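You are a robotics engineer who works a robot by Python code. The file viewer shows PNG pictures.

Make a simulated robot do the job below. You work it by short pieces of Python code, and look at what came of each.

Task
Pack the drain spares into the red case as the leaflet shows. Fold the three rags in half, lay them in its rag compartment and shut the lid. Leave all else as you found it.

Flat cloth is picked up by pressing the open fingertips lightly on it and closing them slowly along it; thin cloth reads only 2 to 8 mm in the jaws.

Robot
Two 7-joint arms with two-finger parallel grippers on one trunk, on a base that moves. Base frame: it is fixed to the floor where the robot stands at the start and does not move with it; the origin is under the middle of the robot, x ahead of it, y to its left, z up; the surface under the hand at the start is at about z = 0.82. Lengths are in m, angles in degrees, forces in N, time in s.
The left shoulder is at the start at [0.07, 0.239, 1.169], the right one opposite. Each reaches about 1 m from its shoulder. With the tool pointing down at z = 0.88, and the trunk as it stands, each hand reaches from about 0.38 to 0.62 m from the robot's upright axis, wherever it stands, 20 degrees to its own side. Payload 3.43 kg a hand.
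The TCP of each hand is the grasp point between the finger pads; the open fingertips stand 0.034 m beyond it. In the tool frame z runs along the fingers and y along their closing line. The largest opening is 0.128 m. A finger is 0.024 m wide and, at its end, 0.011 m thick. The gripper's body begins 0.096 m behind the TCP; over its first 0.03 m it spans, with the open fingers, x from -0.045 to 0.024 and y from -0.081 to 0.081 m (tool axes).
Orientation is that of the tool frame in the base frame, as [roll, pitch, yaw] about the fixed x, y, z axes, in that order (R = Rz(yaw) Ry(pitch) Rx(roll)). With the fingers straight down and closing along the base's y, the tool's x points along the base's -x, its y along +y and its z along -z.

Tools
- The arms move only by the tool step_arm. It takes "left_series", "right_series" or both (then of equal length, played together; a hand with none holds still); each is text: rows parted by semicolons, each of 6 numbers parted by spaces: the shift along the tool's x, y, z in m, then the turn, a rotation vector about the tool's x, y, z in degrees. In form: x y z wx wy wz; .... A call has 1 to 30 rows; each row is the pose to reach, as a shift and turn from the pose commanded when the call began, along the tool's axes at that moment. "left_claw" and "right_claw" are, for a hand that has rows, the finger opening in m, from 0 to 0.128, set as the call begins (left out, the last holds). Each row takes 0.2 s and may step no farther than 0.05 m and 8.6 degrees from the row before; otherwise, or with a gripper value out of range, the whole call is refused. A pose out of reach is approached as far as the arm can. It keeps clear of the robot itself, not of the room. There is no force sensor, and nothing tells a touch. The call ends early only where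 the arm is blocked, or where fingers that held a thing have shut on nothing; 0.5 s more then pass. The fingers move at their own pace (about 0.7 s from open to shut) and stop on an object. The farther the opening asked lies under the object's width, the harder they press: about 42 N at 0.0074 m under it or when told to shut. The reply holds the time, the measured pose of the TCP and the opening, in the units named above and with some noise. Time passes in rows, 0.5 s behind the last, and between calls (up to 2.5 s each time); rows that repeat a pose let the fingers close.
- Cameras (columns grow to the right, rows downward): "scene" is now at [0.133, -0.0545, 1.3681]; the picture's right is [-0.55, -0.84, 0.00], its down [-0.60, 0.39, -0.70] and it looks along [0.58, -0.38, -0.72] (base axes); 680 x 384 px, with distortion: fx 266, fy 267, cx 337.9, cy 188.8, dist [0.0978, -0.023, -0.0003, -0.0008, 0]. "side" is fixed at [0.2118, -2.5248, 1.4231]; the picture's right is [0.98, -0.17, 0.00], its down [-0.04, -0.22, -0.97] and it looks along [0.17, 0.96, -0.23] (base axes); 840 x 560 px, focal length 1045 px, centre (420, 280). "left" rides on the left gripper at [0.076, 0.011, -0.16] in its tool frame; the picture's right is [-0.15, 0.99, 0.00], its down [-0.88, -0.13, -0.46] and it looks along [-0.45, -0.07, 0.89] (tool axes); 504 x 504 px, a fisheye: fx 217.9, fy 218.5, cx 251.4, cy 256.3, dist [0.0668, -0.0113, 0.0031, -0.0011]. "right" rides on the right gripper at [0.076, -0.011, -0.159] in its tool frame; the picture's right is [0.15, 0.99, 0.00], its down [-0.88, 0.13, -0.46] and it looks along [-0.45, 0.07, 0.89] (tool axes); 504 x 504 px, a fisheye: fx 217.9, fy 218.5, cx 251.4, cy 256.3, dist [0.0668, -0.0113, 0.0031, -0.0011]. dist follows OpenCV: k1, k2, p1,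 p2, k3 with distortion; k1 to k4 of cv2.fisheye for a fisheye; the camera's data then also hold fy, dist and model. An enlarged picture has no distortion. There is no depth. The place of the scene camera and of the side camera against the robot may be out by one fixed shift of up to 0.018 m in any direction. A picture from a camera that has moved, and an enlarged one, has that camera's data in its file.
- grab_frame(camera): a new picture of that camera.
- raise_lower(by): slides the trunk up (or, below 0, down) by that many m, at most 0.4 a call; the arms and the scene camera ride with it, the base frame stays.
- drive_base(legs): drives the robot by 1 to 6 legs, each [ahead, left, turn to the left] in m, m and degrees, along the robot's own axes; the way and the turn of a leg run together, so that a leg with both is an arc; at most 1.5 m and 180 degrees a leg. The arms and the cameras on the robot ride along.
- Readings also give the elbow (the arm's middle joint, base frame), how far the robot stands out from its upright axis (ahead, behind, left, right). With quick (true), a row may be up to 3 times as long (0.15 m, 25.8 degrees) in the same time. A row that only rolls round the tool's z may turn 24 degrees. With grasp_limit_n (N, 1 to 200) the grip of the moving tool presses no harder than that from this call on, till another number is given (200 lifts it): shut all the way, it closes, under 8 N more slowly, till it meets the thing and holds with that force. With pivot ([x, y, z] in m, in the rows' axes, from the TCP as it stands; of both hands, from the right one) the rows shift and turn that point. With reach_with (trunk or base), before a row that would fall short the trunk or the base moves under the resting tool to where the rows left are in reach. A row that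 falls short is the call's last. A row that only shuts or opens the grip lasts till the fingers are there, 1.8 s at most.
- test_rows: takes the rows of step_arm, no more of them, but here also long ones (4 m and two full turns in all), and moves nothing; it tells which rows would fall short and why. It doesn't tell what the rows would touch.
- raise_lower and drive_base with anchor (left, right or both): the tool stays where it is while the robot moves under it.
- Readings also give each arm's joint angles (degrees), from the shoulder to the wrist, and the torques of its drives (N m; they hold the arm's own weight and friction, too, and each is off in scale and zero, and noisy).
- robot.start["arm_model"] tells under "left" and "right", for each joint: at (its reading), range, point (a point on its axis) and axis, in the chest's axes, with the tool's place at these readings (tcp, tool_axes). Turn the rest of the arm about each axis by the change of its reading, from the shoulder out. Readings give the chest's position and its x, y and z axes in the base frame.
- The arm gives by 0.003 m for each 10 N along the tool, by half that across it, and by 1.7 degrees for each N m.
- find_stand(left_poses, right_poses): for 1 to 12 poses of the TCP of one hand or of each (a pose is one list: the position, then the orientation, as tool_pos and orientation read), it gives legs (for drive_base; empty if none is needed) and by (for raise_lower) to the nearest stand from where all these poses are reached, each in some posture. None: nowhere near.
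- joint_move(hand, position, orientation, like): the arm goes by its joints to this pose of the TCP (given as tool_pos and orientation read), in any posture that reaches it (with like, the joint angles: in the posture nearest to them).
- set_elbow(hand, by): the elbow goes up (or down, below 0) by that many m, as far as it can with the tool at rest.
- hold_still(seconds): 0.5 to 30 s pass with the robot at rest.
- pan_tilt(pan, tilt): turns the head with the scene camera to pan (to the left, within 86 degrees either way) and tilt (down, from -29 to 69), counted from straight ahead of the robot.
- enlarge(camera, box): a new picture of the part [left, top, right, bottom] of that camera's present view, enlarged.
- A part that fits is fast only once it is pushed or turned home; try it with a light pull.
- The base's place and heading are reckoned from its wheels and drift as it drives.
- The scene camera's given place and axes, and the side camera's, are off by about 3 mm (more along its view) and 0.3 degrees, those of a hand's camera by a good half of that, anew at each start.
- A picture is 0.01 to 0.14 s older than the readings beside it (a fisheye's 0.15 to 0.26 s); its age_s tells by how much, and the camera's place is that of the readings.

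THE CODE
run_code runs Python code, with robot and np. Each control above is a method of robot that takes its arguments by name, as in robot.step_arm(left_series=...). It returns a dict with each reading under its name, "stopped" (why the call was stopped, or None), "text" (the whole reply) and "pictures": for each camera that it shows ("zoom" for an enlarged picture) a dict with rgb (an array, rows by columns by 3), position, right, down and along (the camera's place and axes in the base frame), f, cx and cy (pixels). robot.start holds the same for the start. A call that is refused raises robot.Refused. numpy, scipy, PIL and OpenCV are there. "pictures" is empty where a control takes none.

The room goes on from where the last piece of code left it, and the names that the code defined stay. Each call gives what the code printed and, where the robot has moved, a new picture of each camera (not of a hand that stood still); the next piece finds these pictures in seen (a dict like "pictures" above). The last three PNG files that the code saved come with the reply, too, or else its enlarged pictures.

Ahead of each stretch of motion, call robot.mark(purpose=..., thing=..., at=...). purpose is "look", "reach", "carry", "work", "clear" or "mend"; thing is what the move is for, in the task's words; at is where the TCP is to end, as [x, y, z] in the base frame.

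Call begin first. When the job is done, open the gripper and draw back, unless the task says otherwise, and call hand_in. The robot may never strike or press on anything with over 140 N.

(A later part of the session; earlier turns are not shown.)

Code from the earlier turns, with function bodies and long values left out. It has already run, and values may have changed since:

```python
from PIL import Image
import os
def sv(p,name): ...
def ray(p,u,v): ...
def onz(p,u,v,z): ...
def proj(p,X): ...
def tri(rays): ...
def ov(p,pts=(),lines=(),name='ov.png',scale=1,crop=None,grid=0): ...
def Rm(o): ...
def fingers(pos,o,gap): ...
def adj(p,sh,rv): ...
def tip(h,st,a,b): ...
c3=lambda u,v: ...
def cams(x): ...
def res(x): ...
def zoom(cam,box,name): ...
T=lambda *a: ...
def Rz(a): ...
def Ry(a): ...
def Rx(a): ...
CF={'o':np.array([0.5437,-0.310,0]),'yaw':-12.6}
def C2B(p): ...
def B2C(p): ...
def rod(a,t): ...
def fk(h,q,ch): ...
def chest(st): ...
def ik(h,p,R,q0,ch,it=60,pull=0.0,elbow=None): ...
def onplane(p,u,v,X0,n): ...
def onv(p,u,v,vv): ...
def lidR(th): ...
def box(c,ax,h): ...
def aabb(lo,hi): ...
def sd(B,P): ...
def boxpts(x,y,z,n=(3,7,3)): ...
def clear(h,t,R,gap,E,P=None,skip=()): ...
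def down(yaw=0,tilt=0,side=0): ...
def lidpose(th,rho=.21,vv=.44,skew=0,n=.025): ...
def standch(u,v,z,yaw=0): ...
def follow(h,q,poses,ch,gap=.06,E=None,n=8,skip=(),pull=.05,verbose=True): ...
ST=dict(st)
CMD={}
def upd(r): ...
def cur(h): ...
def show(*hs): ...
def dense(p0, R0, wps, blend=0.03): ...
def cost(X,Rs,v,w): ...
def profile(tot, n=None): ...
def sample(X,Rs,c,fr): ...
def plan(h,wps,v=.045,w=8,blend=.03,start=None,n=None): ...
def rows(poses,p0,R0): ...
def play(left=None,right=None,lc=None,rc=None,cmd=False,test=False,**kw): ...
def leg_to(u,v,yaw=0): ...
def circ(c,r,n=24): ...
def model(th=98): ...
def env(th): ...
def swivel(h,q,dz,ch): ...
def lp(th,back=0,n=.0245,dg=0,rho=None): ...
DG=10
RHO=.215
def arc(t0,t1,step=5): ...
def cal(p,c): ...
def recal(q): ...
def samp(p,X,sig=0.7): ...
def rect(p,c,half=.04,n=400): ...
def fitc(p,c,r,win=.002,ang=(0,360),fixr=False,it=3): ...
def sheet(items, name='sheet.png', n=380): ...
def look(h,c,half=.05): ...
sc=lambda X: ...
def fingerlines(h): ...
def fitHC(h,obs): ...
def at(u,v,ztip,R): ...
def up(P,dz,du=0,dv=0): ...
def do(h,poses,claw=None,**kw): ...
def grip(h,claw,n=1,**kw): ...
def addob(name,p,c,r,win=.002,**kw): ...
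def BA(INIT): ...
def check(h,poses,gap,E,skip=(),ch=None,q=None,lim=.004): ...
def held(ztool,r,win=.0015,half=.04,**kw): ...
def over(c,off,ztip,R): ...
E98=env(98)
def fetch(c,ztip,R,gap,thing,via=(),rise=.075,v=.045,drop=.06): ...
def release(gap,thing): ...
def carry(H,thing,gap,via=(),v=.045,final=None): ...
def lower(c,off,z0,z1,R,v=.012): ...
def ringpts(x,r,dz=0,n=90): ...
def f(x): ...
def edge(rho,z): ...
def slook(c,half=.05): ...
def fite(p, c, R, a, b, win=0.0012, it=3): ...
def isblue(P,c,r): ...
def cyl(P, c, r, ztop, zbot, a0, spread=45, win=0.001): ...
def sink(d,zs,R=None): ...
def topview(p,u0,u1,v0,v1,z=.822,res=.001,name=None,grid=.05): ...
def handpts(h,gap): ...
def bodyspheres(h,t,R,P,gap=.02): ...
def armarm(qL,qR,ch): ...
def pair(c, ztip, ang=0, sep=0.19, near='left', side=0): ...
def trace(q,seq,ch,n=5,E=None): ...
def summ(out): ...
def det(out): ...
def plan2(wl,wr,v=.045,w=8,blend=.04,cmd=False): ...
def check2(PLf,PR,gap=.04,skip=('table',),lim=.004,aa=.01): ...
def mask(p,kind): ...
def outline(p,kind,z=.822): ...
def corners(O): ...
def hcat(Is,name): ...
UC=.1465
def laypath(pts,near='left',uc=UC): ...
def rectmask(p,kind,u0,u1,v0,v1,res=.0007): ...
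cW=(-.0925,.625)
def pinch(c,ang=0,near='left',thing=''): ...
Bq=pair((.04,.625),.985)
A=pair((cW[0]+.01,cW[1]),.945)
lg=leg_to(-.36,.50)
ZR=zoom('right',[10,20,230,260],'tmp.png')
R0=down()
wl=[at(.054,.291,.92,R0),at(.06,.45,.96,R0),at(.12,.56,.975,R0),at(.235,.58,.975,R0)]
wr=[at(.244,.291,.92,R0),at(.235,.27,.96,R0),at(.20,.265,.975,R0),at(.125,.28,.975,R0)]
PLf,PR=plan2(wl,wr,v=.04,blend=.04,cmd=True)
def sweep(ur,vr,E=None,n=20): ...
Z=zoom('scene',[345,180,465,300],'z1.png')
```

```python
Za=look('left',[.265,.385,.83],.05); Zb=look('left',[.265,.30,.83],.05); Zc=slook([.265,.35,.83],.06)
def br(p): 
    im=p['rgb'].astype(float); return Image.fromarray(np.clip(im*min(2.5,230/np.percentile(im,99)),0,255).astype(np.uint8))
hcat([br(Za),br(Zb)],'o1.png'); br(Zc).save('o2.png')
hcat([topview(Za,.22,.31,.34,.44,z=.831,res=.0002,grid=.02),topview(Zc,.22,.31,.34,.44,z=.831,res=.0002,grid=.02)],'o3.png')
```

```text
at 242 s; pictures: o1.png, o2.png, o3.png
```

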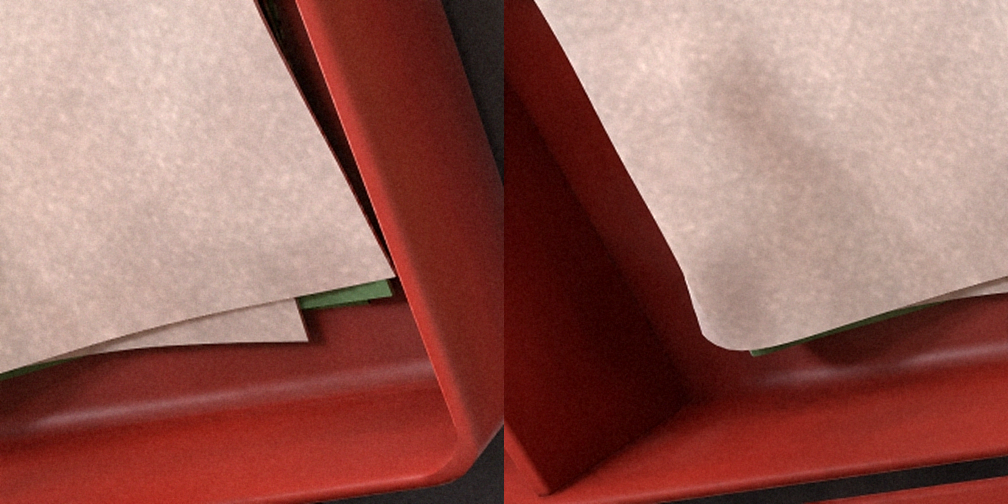

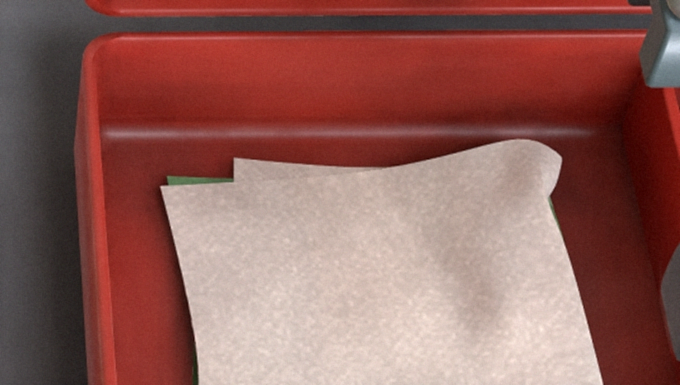

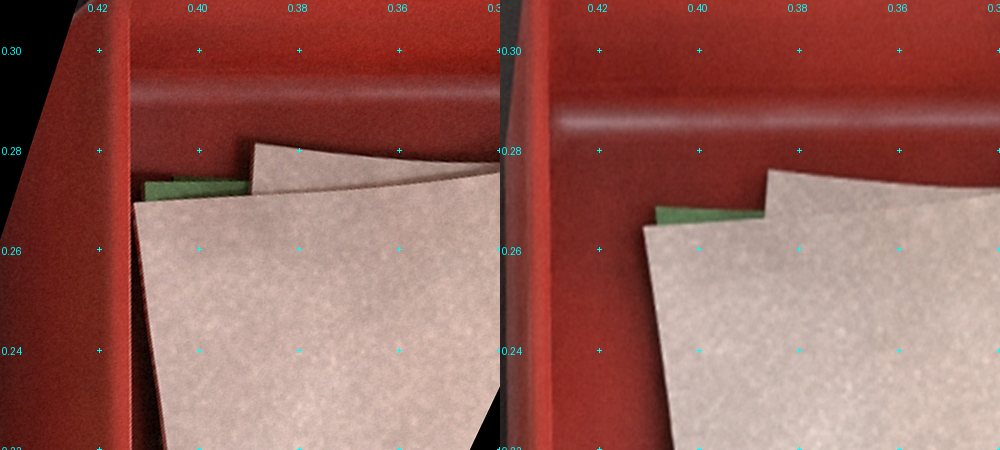

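```python
cT=(-.0775,-.196)
robot.mark(purpose='reach',thing='tan rag',at=list(map(float,pair(cT,.82,near='right')['right'][0])))
lg=leg_to(-.46,-.19); print(lg, sweep(-.46,-.19))
r=upd(robot.drive_base(legs=[lg])); CMD.clear(); show(); print(ST['robot x, y, heading'])
ZR=zoom('left',[170,0,470,300],'tmp.png'); ov(ZR,lines=model()+[circ([.1417,.1889,.8325],.0258),circ([.1422,.0792,.8325],.0308),circ([.0579,.1886,.8325],.0169)],name='o1.png',scale=1.6)
ZT2=zoom('right',[200,20,480,300],'tmp.png'); I=topview(ZT2,-.28,.12,-.42,.03,res=.0007,name='o2.png'); os.remove('tmp.png')
print(corners(outline(ZT2,'tan')))
```

```text
[-0.10213880339744436, -0.6844081760201295, -0.1999999999999993] [(0.0695, 'body', 'lidL', 'left', np.float64(0.16)), (0.0743, 'body', 'lidL', 'left', np.float64(0.21)), (0.078, 'body', 'lidL', 'left', np.float64(0.11))]
left C [ 0.1322 -0.0992  1.0086] ori [-179.9, 0.0, 167.6] gap 0.0283 q [ 77  26 -87  99  78 -89  73] elb [-0.005  0.212  1.259] t 246.3
right C [ 0.022  -0.3993  1.0089] ori [-179.8, -0.1, 167.3] gap 0.0283 q [  77   48  -91  124 -104   86 -102] elb [-0.086 -0.72   1.278] t 246.3
[0.0539, -0.3923, -12.2]
{'farL': array([-0.2526,  0.1034]), 'farR': array([-0.2497, -0.2221]), 'nearL': array([-0.2535,  0.1036]), 'nearR': array([-0.3502, -0.229 ])}
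at 246 s; pictures: scene, right, left, side, o1.png, o2.png
```

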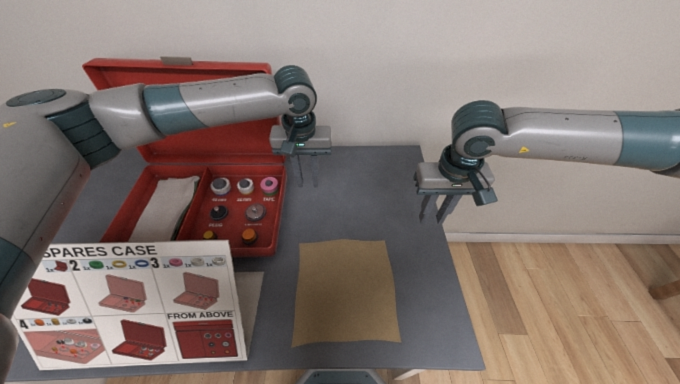

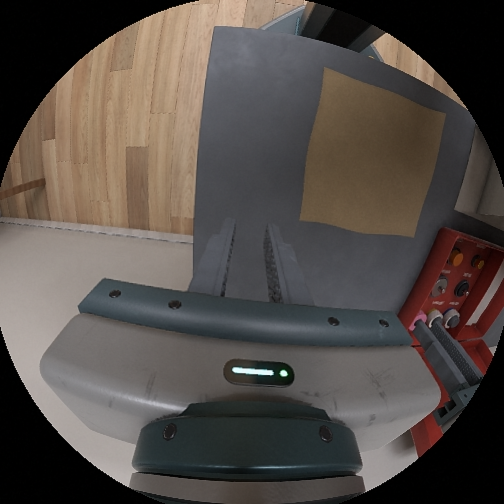

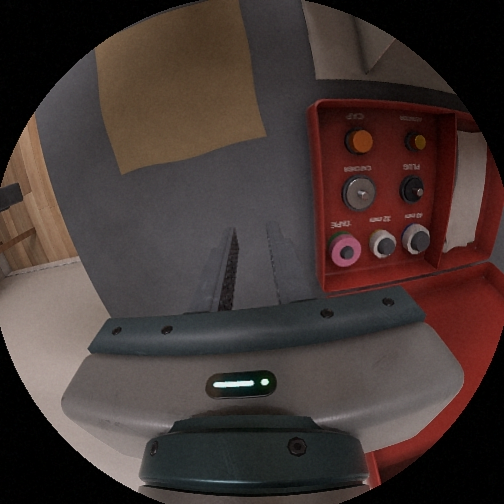

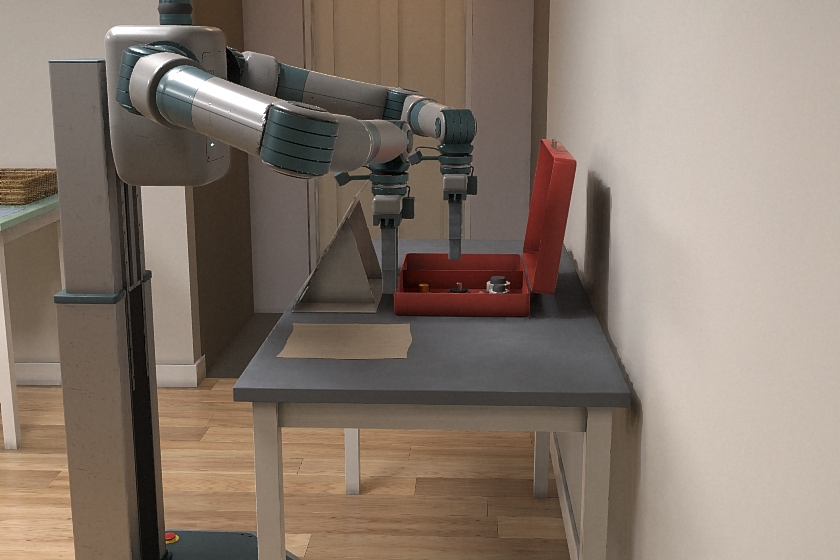

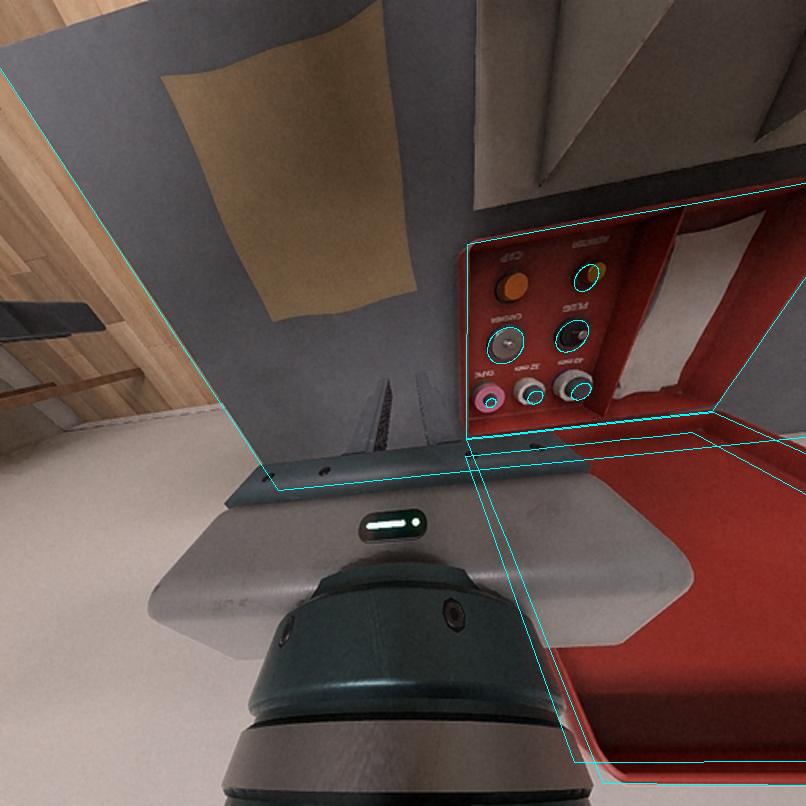

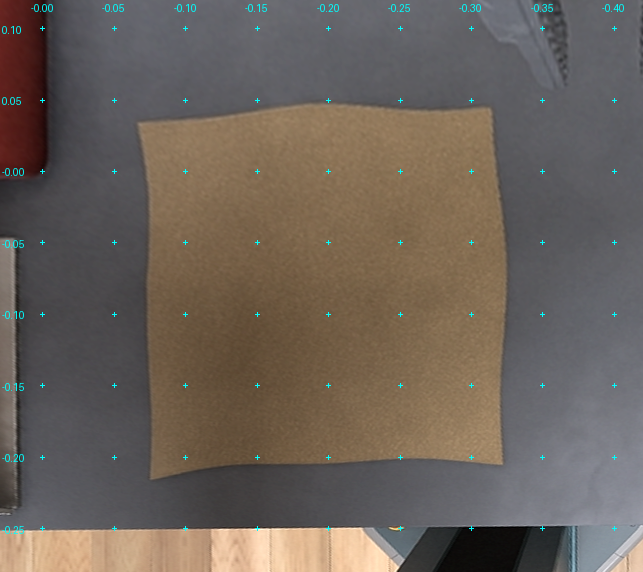

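```python
cT=(-.081,-.196); aT=1.3
PP=pair(cT,.865,aT,near='right')
PLf,PR=plan2([up(PP['left'],.05,.015),PP['left']],[at(-.15,-.30,.93,down()),up(PP['right'],.03),PP['right']],blend=.05)
check2(PLf,PR,.045); play(left=PLf,right=PR,test=True)
r=play(left=PLf,right=PR,lc=.044,rc=.044); show()
PQ=pair(cT,.82,aT,near='right'); check2([PQ['left']],[PQ['right']],.045)
Z=zoom('left',[90,0,400,310],'tmp.png'); Z2=zoom('right',[110,130,400,340],'tmp.png')
hcat([topview(Z,-.25,.08,-.36,-.03,res=.0007),topview(Z2,-.25,.08,-.36,-.03,res=.0007)],'o1.png'); os.remove('tmp.png')
```

```text
left 9 rows; ikerr 0.000 q [  70   15 -100  105   67  -82   94] elb [0.   0.14 1.2 ] [(0.0722, ('fore', 'leaf'), 8), (0.0748, ('upper', 'leaf'), 8), (0.1201, ('fing', 'wR'), 0)]
right 9 rows; ikerr 0.000 q [  66   13 -111  133 -125   88  -57] elb [-0.01 -0.49  1.16] [(0.1352, ('body', 'leaf'), 8), (0.1794, ('fing', 'leaf'), 7), (0.1842, ('wrist', 'leaf'), 8)]
arm-arm 0.045
every row is in reach
left C [ 0.0132 -0.1944  0.8993] ori [179.8, -0.1, 168.7] gap 0.0442 q [ 66  16 -94 106  64 -86  93] elb [-0.011  0.14   1.174] t 248.6
right C [-0.1761 -0.1994  0.8989] ori [180.0, 0.0, 168.9] gap 0.0442 q [  58   15 -103  133 -127   96  -62] elb [-0.037 -0.505  1.12 ] t 248.6
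left 1 rows; ikerr 0.000 q [ 63  15 -97 101  61 -82  90] elb [-0.02  0.14  1.15] [(0.0271, ('upper', 'leaf'), 0), (0.0324, ('fore', 'leaf'), 0), (0.0977, ('upper', 'supp'), 0)]
right 1 rows; ikerr 0.000 q [  57   16 -108  127 -131   90  -64] elb [-0.04 -0.51  1.11] [(0.1346, ('body', 'leaf'), 0), (0.1773, ('fore', 'leaf'), 0), (0.1775, ('wrist', 'leaf'), 0)]
arm-arm 0.045
at 249 s; pictures: scene, right, left, side, o1.png
```

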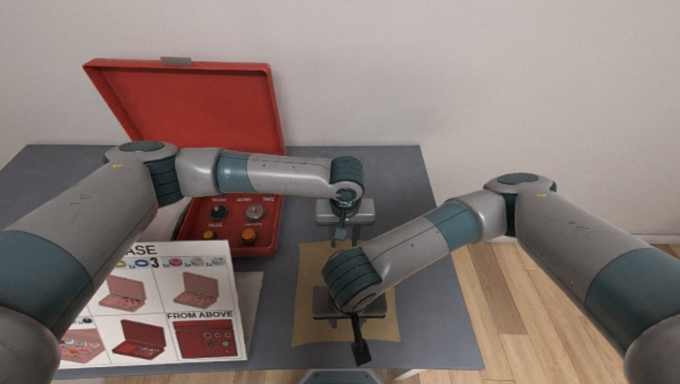

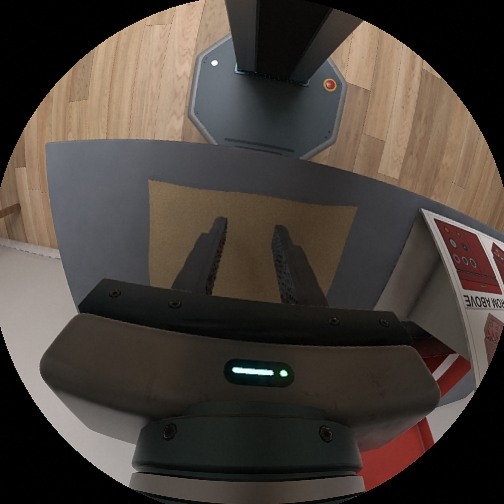

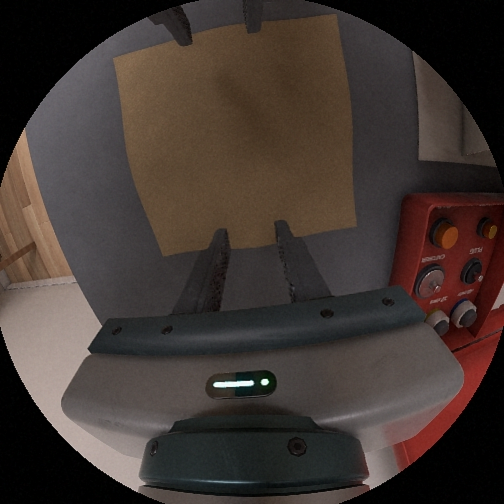

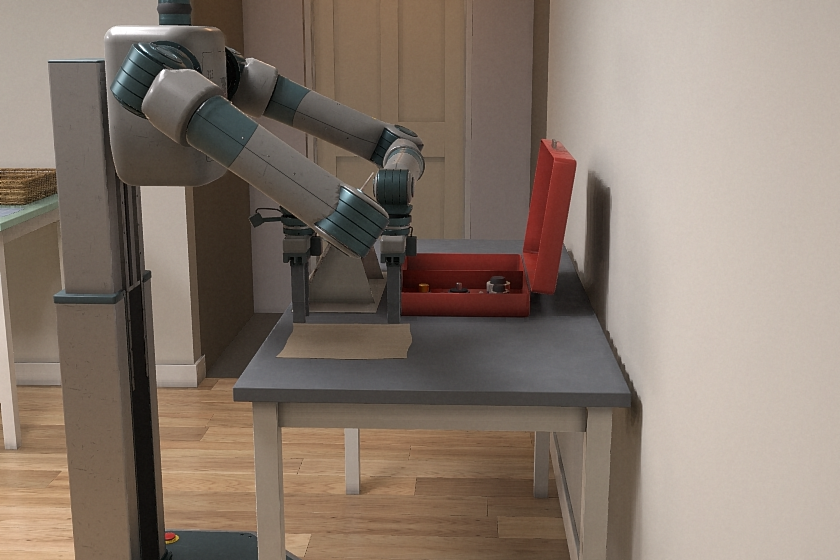

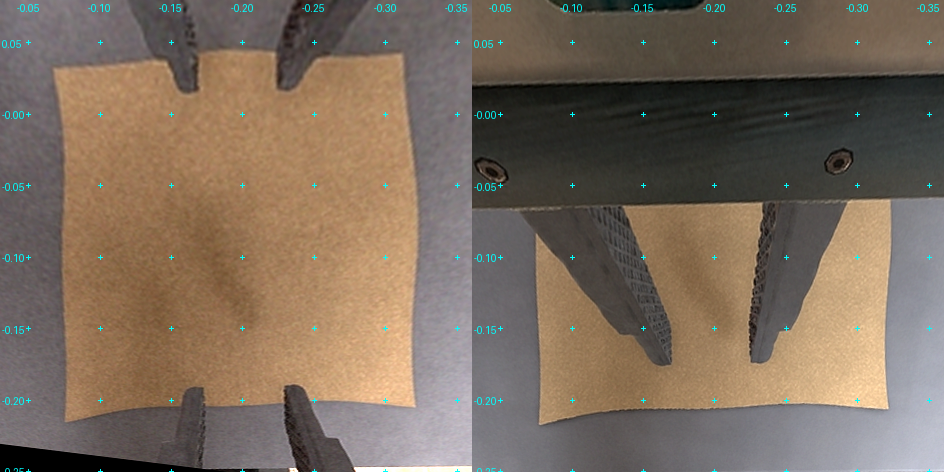

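```python
cT=(-.0815,-.1955)
pinch(cT,aT,near='right',thing='tan rag')
Z=zoom('left',[90,0,400,310],'tmp.png'); topview(Z,-.25,.08,-.36,-.03,res=.0006,name='o1.png'); os.remove('tmp.png')
zoom('side',[260,290,440,380],'z2.png');
```

```text
left C [ 0.0138 -0.1938  0.8554] ori [179.9, -0.1, 168.7] gap 0.0442 q [ 62  16 -96 102  61 -83  91] elb [-0.022  0.138  1.15 ] t 249.9
right C [-0.1767 -0.1967  0.8555] ori [179.9, 0.0, 168.4] gap 0.0442 q [  55   15 -106  128 -132   92  -64] elb [-0.05  -0.509  1.101] t 249.9
{'left': np.float64(0.0016000000000000458), 'right': np.float64(0.0017000000000000348)}
left C [ 0.0137 -0.1936  0.8553] ori [180.0, 0.0, 168.7] gap 0.0022 q [ 62  16 -96 102  61 -83  90] elb [-0.022  0.138  1.149] t 253.3
right C [-0.1771 -0.197   0.8555] ori [180.0, 0.3, 168.4] gap 0.0024 q [  55   15 -106  128 -132   92  -64] elb [-0.05  -0.509  1.101] t 253.3
at 253 s; pictures: scene, right, left, side, o1.png, z2.png
```

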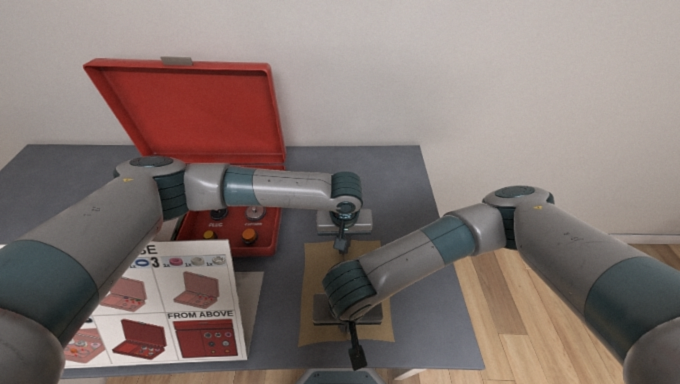

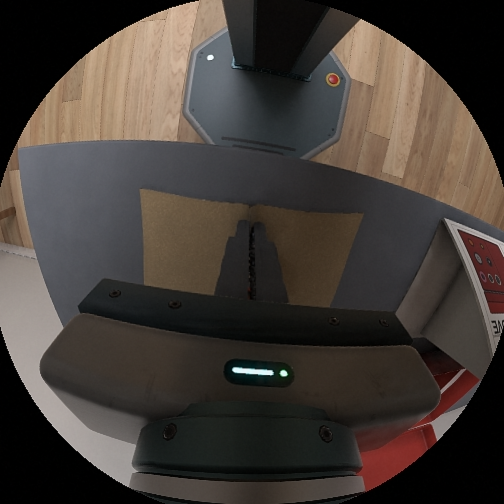

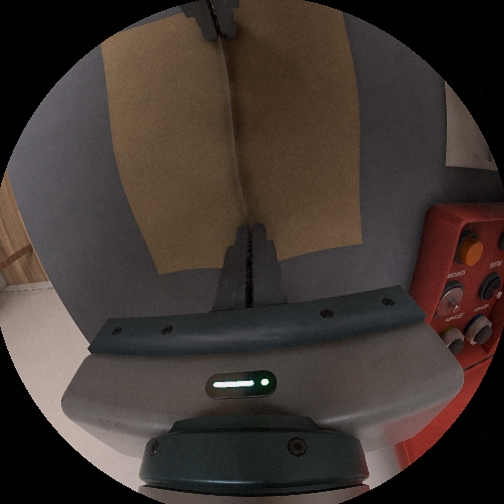

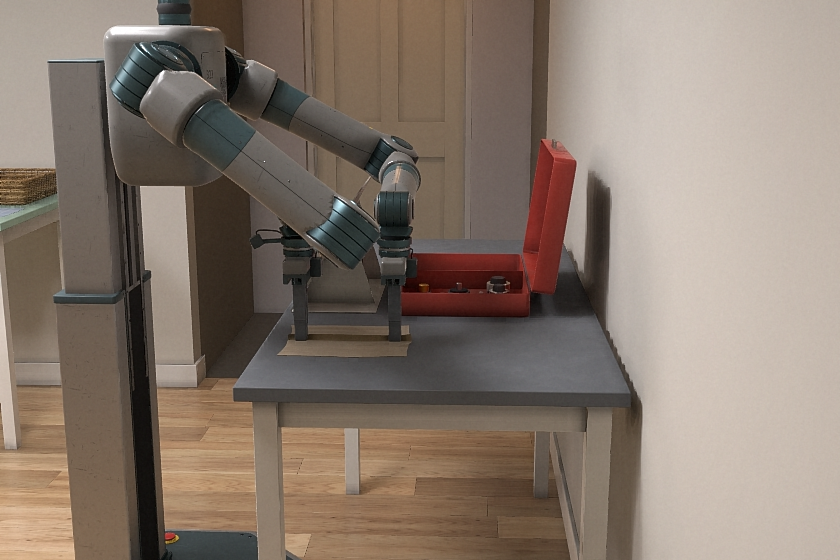

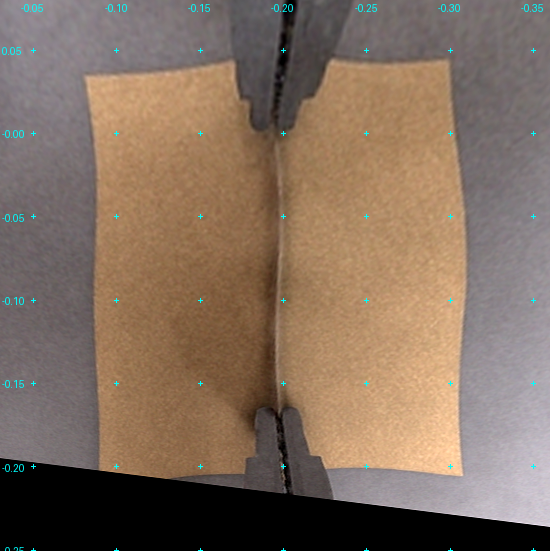

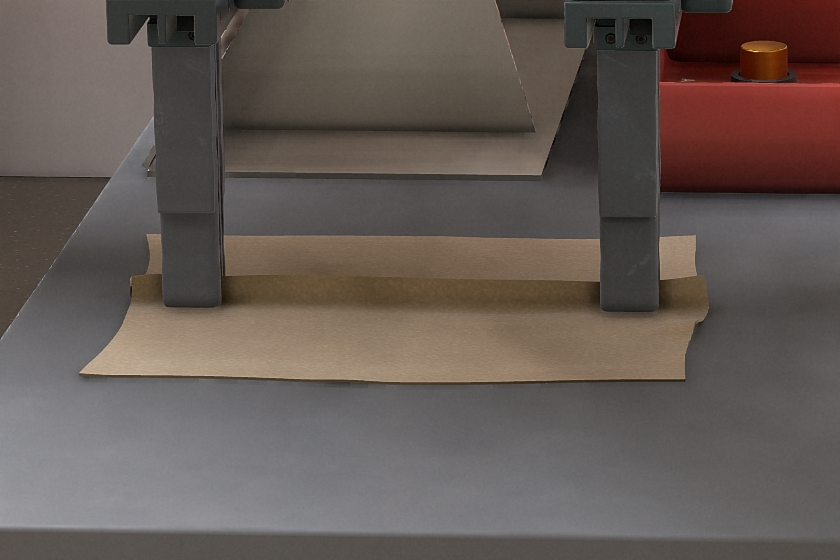

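```python
Bq=pair((.046,-.19),1.012,0,near='right')
robot.mark(purpose='work',thing='tan rag (lift its middle line so that it folds in half)',at=list(map(float,Bq['right'][0])))
A=pair((cT[0]+.01,cT[1]),.95,aT,near='right')
PLf,PR=plan2([A['left'],Bq['left']],[A['right'],Bq['right']],v=.025,blend=.04,cmd=True)
check2(PLf,PR,.004); play(left=PLf,right=PR,cmd=True,test=True)
r=play(left=PLf,right=PR,lc=0.0,rc=0.0,cmd=True,grasp_limit_n=20); show()
assert min(ST['left_finger_gap'],ST['right_finger_gap'])>.0012
zoom('side',[360,200,540,320],'z1.png')
rc=B2C(np.r_[ST['robot x, y, heading'][:2],0]); print(rc)
l1=leg_to(-.362,-.10); l2=leg_to(-.362,.20)
d=np.array(l2[:2])-np.array(l1[:2]); d=Rz(-l1[2])[:2,:2]@d
c0=chest(ST); out=[]
for cu,cv in list(np.linspace(rc[:2],[-.362,-.10],8))+list(np.linspace([-.362,-.10],[-.362,.2],15)):
    ch=(c0[0]+C2B([cu,cv,0])-C2B(rc),c0[1])
    for h in ('left','right'):
        t,R,P,A_=fk(h,ST[h+'_joint angles'],ch); out.append(clear(h,t,R,.004,E98,P,['table'])[0]+(h,round(cv,2)))
print(l1,d,sorted(out)[:3])
```

```text
left 12 rows; ikerr 0.000 q [ 86  14 -94  90  86 -85  76] elb [0.03 0.13 1.31] [(0.0331, ('upper', 'leaf'), 0), (0.0389, ('fore', 'leaf'), 0), (0.1036, ('upper', 'supp'), 0)]
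right 12 rows; ikerr 0.000 q [  89   17 -101  125  -97   81  -71] elb [ 0.03 -0.51  1.34] [(0.133, ('body', 'leaf'), 7), (0.1787, ('wrist', 'leaf'), 0), (0.1793, ('fore', 'leaf'), 0)]
arm-arm 0.045
every row is in reach
left C [ 0.1412 -0.1898  1.0461] ori [-179.8, 0.2, 167.7] gap 0.0022 q [ 80  15 -85  92  80 -93  76] elb [0.022 0.13  1.274] t 257.0
right C [-0.0493 -0.1907  1.0458] ori [179.9, 0.3, 167.3] gap 0.0022 q [  78   17  -88  126 -101   95  -72] elb [ 0.018 -0.52   1.26 ] t 257.0
[-0.4616 -0.1902  0.    ]
[0.09986517040866208, 0.08981664494369909, -0.40000000000000036] [-0.001  0.3  ] [(0.0546, 'body', 'lidR', 'left', np.float64(0.03)), (0.0548, 'body', 'lidR', 'left', np.float64(-0.01)), (0.0548, 'body', 'lidR', 'left', np.float64(0.01))]
at 257 s; pictures: scene, right, left, side, z1.png
```

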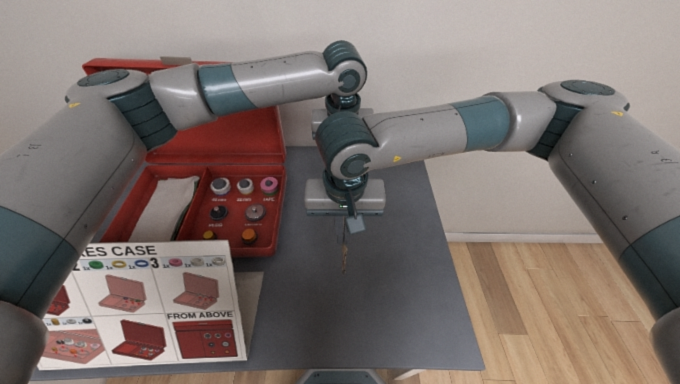

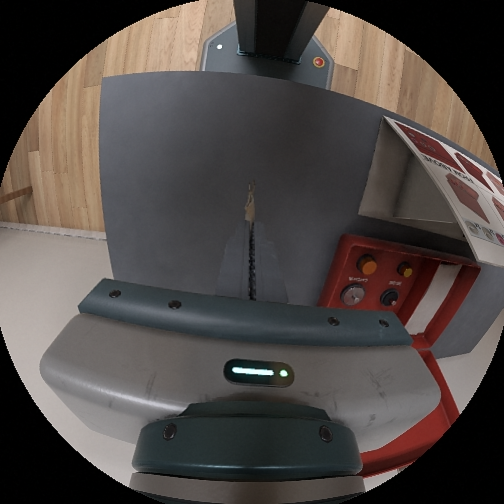

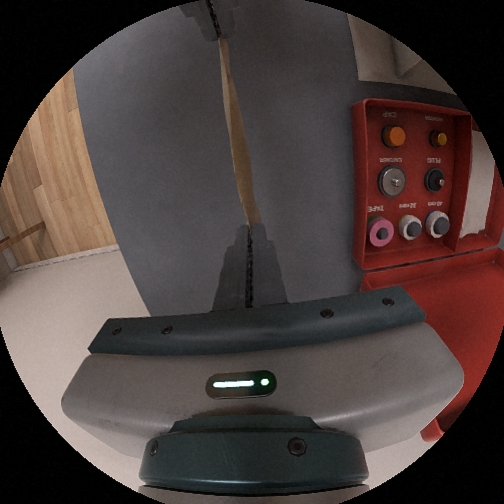

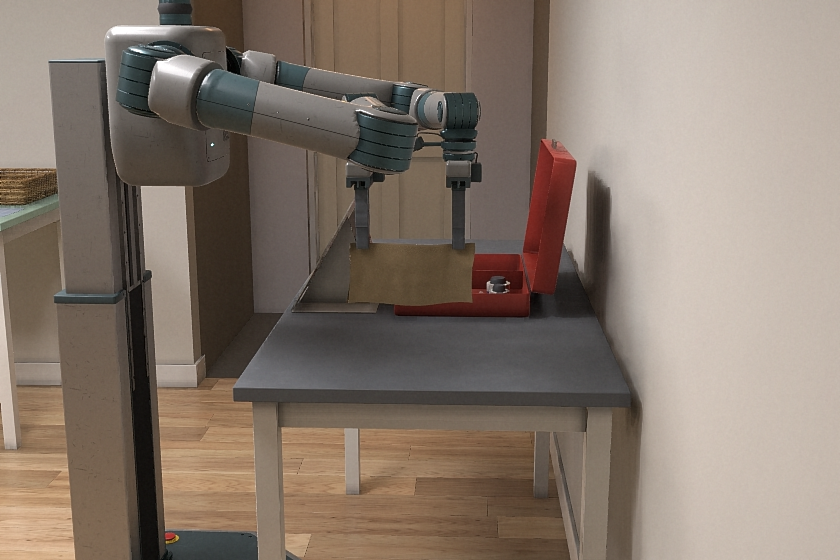

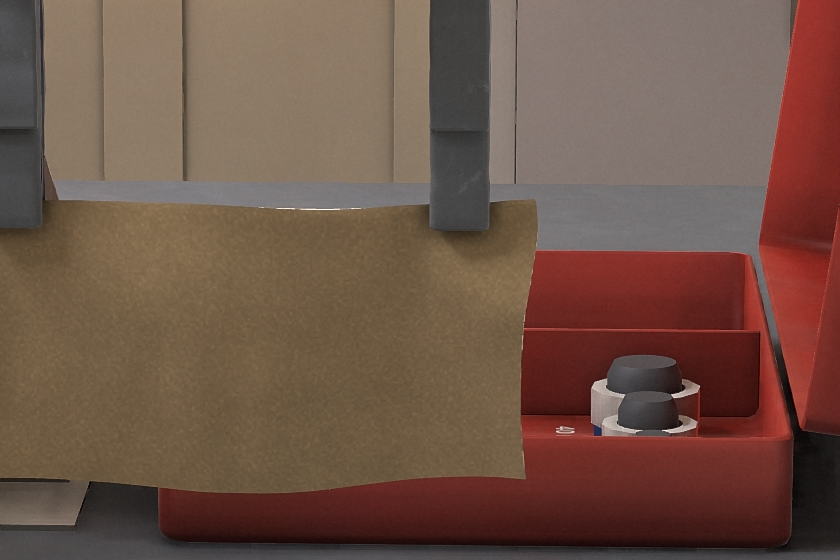

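```python
robot.mark(purpose='carry',thing='tan rag, into the rag compartment',at=list(map(float,pair((.149,.39),.843,near='right')['right'][0])))
r=upd(robot.drive_base(legs=[l1,[float(d[0]),float(d[1]),0.0]])); CMD.clear(); show(); print(ST['robot x, y, heading'])
ZR=zoom('right',[150,120,430,330],'tmp.png'); ov(ZR,lines=model()+[circ([.1417,.1889,.8325],.0258),circ([.1422,.0792,.8325],.0308),circ([.0579,.1886,.8325],.0169),circ([.0584,.079,.8325],.0218)],name='o1.png',scale=1.8)
Zl=zoom('left',[250,50,450,280],'tmp.png'); topview(Zl,-.02,.32,.22,.47,z=.832,res=.0005,name='o2.png')
zoom('side',[390,180,570,300],'z1.png'); os.remove('tmp.png')
```

```text
left C [0.2392 0.1968 1.0462] ori [-179.9, 0.2, 167.4] gap 0.0022 q [ 80  15 -85  92  80 -93  76] elb [0.122 0.519 1.274] t 260.2
right C [0.0485 0.1968 1.046 ] ori [179.9, 0.2, 167.1] gap 0.0022 q [  78   17  -88  126 -101   95  -72] elb [ 0.115 -0.13   1.26 ] t 260.2
[0.2377, -0.0283, -12.7]
at 261 s; pictures: scene, right, left, side, o1.png, o2.png, z1.png
```

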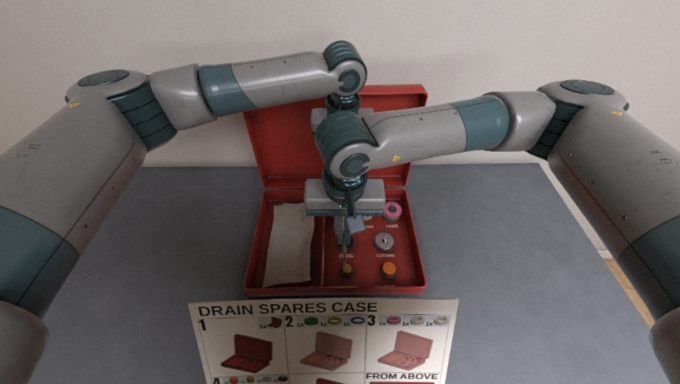

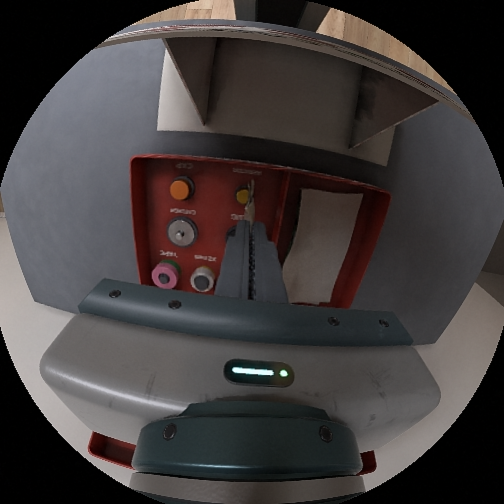

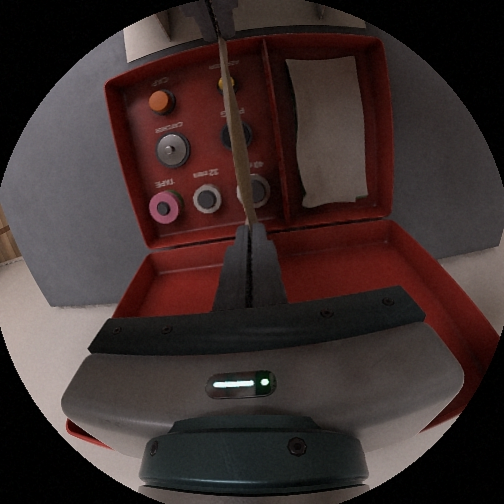

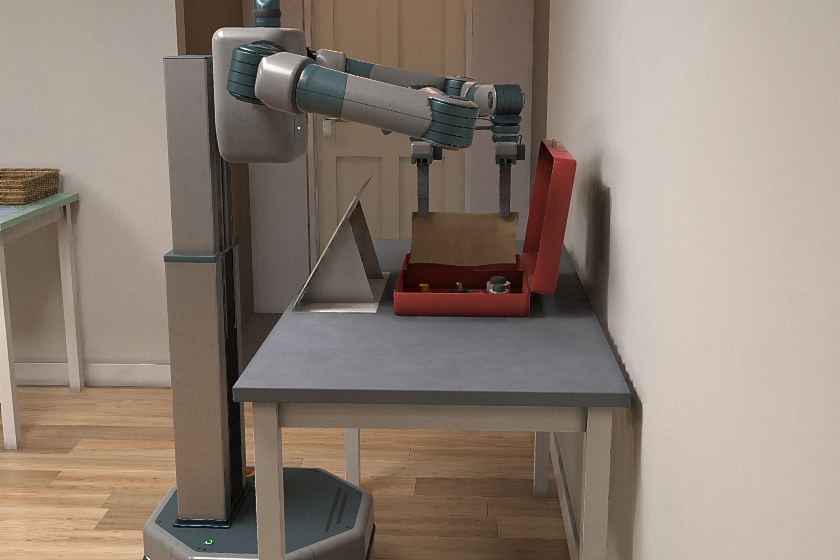

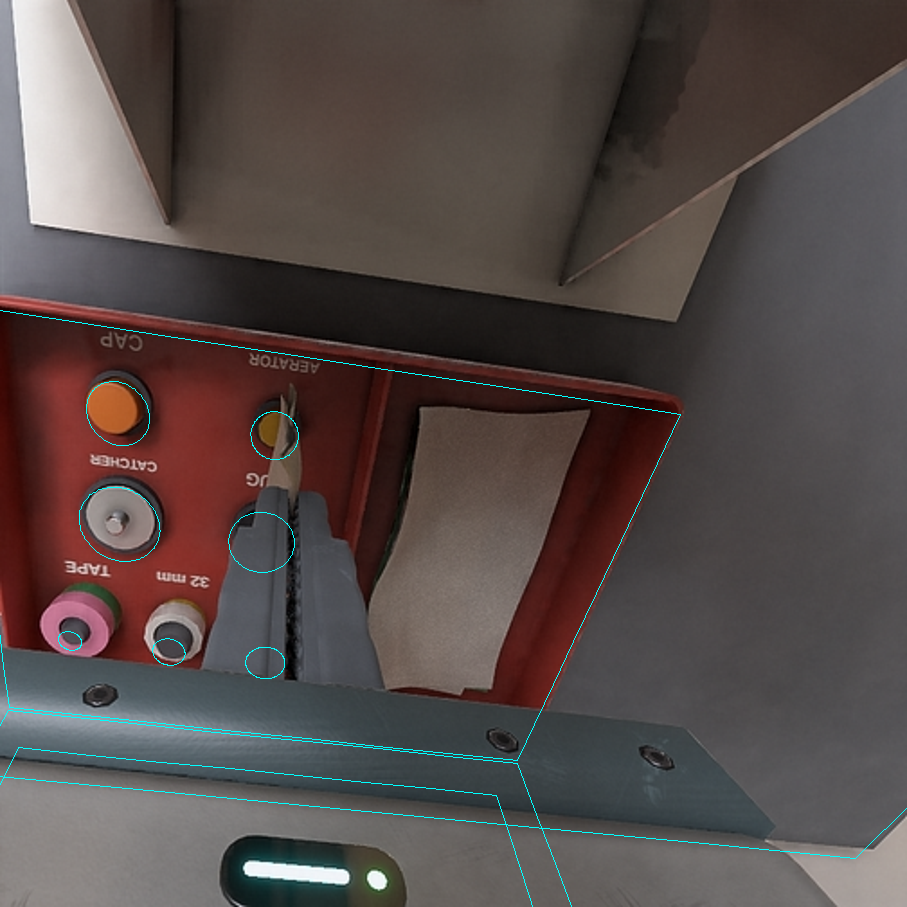

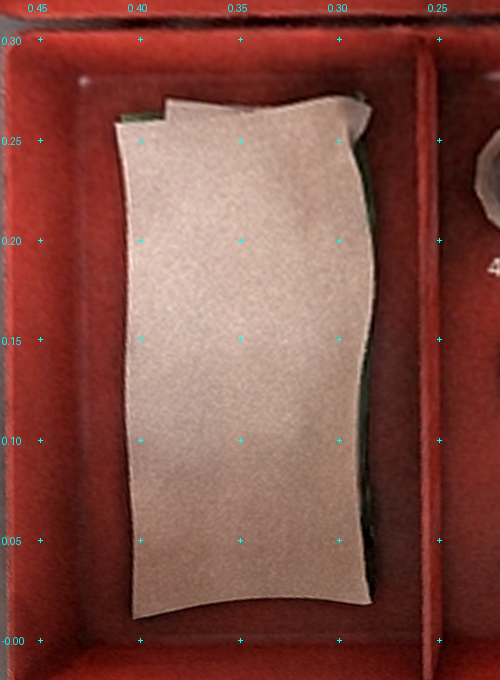

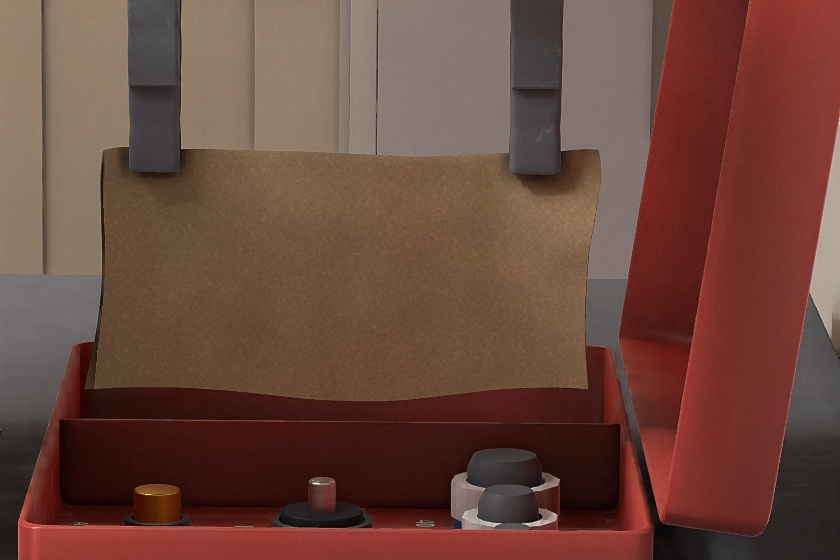

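```python
ds=[]
for c,rr in (([.2353,.048,.8545],.0268),([.1422,.0792,.8325],.0308),([.0584,.079,.8455],.0167)):
    P=look('right',np.array(c)+[-.007,.0015,0],.045); cc,r1,e=fitc(P,np.array(c)+[-.007,.0015,0],rr,.002); ds.append(cc-c); print(cc-c,r1,e)
dd=np.mean(ds,0); CF['o']=C2B([dd[0],dd[1],0])
ov(ZR,lines=model()+[circ([.1422,.0792,.8325],.0308),circ([.0584,.079,.8325],.0218)],name='o1.png',scale=1.8)
show()
wl,wr=laypath([(.268,1.010),(.283,.957),(.304,.928),(.358,.872),(.3925,.8415)],near='right',uc=.1485)
PLf,PR=plan2(wl,wr,v=.022,blend=.02)
check2(PLf,PR,.024); play(left=PLf,right=PR,test=True)
r=play(left=PLf,right=PR); show()
Z=zoom('left',[90,0,290,300],'z1.png'); zoom('right',[100,150,300,340],'z2.png');
```

```text
[-0.0063  0.0003  0.    ] 0.02695609621377126 3.609988058477231e-05
[-0.0067  0.0007  0.    ] 0.030846070244075915 3.232027838465372e-05
[-0.0062 -0.0008  0.    ] 0.016755807638932103 6.158212073050331e-05
left C [0.2456 0.1967 1.0462] ori [-179.9, 0.2, 167.4] gap 0.0022 q [ 80  15 -85  92  80 -93  76] elb [0.128 0.519 1.274] t 260.2
right C [0.0549 0.1968 1.046 ] ori [179.9, 0.2, 167.1] gap 0.0022 q [  78   17  -88  126 -101   95  -72] elb [ 0.122 -0.13   1.26 ] t 260.2
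left 15 rows; ikerr 0.000 q [ 69  34 -94  92  71 -75  61] elb [0.06 0.66 1.21] [(0.0119, ('fing', 'wL'), 14), (0.0256, ('body', 'lidL'), 14), (0.0395, ('fing', 'wB'), 11)]
right 15 rows; ikerr 0.000 q [  70  -10 -107   89 -110   77  -76] elb [0.1  0.07 1.2 ] [(0.0119, ('fing', 'wL'), 14), (0.0352, ('cam', 'leaf'), 10), (0.0375, ('fing', 'wF'), 11)]
arm-arm 0.045
every row is in reach
left C [0.2432 0.3938 0.8753] ori [-179.7, 0.2, 167.5] gap 0.0022 q [ 66  35 -90  93  69 -77  60] elb [0.05  0.662 1.198] t 266.6
right C [0.053  0.3941 0.8751] ori [-179.9, 0.1, 167.2] gap 0.0022 q [  64   -9 -100   89 -116   84  -78] elb [0.087 0.06  1.163] t 266.6
at 267 s; pictures: scene, right, left, side, o1.png, z1.png, z2.png
```

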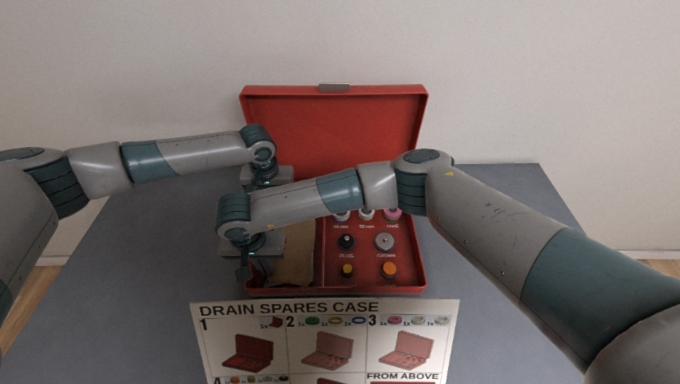

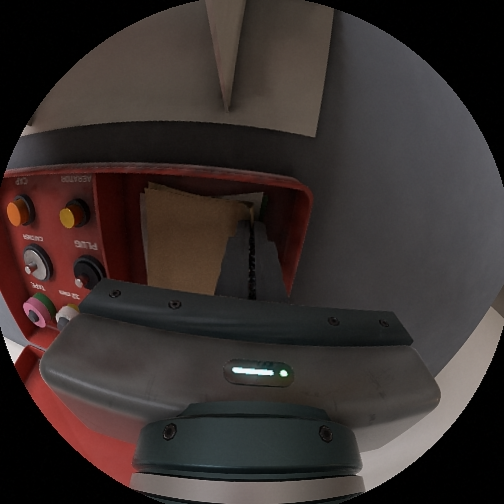

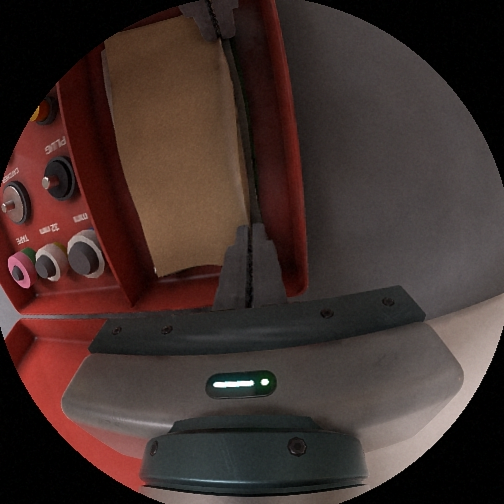

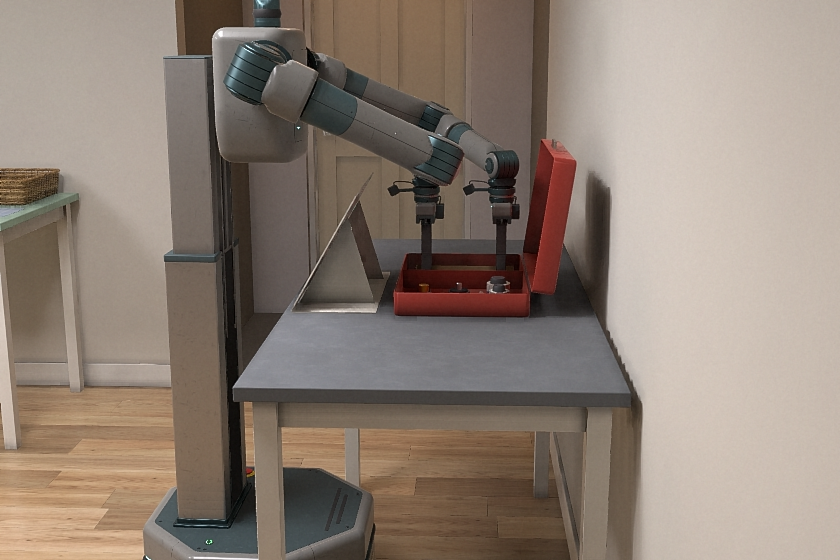

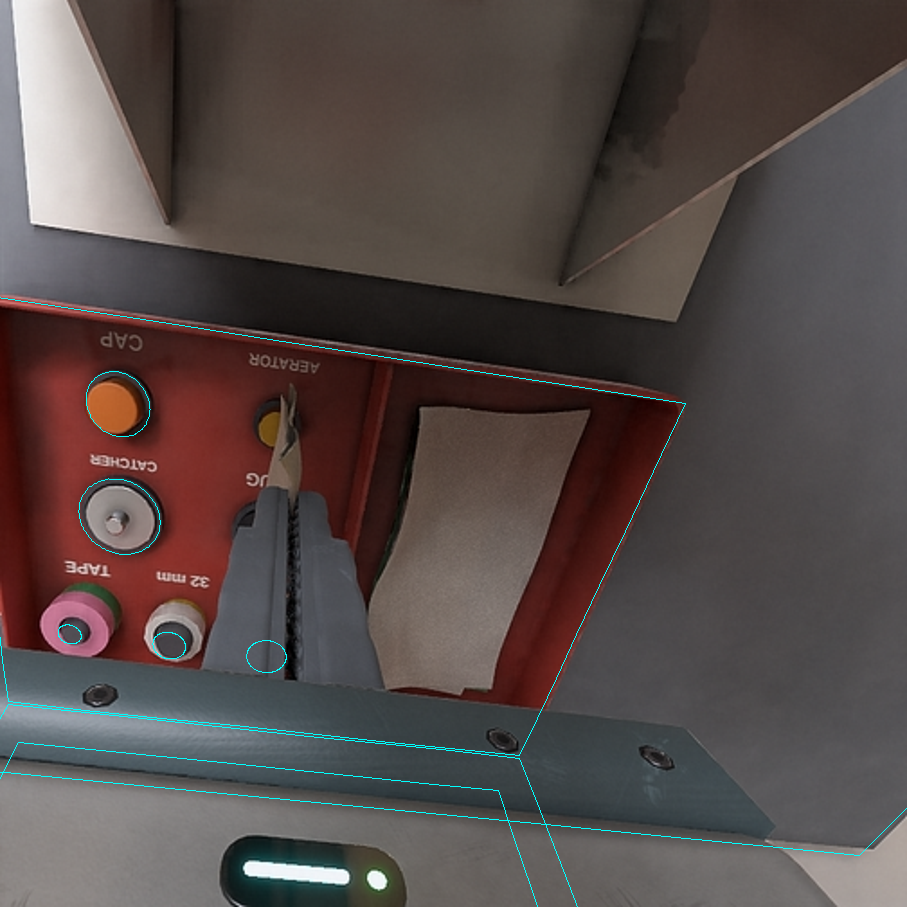

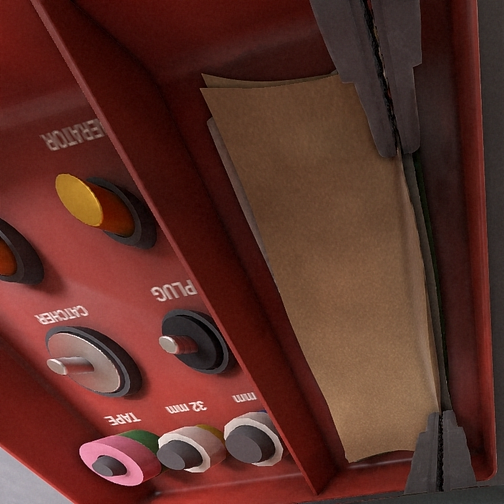

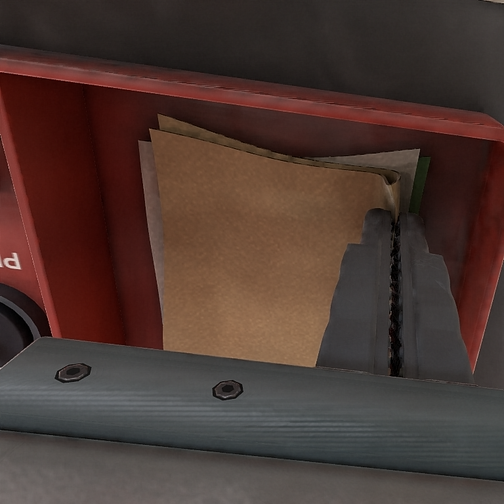

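```python
show()
```

```text
left C [0.2432 0.3938 0.8753] ori [-179.7, 0.2, 167.5] gap 0.0022 q [ 66  35 -90  93  69 -77  60] elb [0.05  0.662 1.198] t 266.6
right C [0.053  0.3941 0.8751] ori [-179.9, 0.1, 167.2] gap 0.0022 q [  64   -9 -100   89 -116   84  -78] elb [0.087 0.06  1.163] t 266.6
at 267 s; pictures: none, as the robot has not moved
```

```python
print(DG,RHO)
for th in [98,60,30,10,4,0]:
    p,R=lp(th,dg=DG); print(th,np.round(B2C(p),3), np.round(Rz(-CF['yaw'])@R,2).T.tolist())
print(chest(ST))
```

```text
10 0.215
98 [0.355 0.435 1.086] [[0.14, -0.17, 0.98], [-0.99, 0.0, 0.14], [-0.02, -0.98, -0.17]]
60 [0.214 0.435 1.075] [[-0.49, -0.17, 0.85], [-0.87, -0.0, -0.5], [0.09, -0.98, -0.15]]
30 [0.127 0.435 1.005] [[-0.85, -0.17, 0.49], [-0.5, -0.0, -0.87], [0.15, -0.98, -0.09]]
10 [0.093 0.435 0.938] [[-0.97, -0.17, 0.17], [-0.17, -0.0, -0.98], [0.17, -0.98, -0.03]]
4 [0.088 0.435 0.916] [[-0.98, -0.17, 0.07], [-0.07, -0.0, -1.0], [0.17, -0.98, -0.01]]
0 [0.085 0.435 0.901] [[-0.98, -0.17, 0.0], [0.0, 0.0, -1.0], [0.17, -0.98, 0.0]]
(array([ 0.2406, -0.028 ,  1.3481]), array([[ 0.9758,  0.2185,  0.0044],
       [-0.2185,  0.9758,  0.0006],
       [-0.0042, -0.0015,  1.    ]]))
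at 267 s; pictures: none, as the robot has not moved
```

```python
L0=CMD['left']; R0=CMD['right']
PL=[L0]*3+plan('left',[up(L0,.11,du=-.005,dv=0)],v=.035,start=L0)
PR=[R0]*3+plan('right',[up(R0,.11,du=.005,dv=0)],v=.035,start=R0)
print(len(PL),len(PR))
check('left',PL,.024,E98,skip=['table'],lim=-.02); check('right',PR,.024,E98,skip=['table'],lim=-.02)
robot.mark(purpose='clear',thing='tan rag',at=[float(x) for x in PL[-1][0]])
r=play(left=PL,right=PR,lc=.024,rc=.024,cmd=True); show()
```

```text
8 8
left 8 rows; ikerr 0.000 q [ 76  37 -89 101  77 -85  64] elb [0.06 0.68 1.26] [(0.0119, ('fing', 'wL'), 0), (0.0256, ('body', 'lidL'), 0), (0.0395, ('fing', 'wB'), 0)]
right 8 rows; ikerr 0.000 q [  79   -8  -99   97 -102   83  -73] elb [0.12 0.06 1.27] [(0.0119, ('fing', 'wL'), 0), (0.0371, ('cam', 'leaf'), 4), (0.0375, ('fing', 'wF'), 0)]
left C [0.2383 0.3943 0.9854] ori [-179.7, 0.2, 167.5] gap 0.0242 q [ 74  38 -86 102  76 -87  64] elb [0.056 0.682 1.25 ] t 269.0
right C [0.0582 0.3944 0.9857] ori [-179.8, 0.1, 167.7] gap 0.0244 q [  73   -8  -93   97 -107   92  -75] elb [0.111 0.061 1.222] t 269.0
at 269 s; pictures: scene, right, left, side
```

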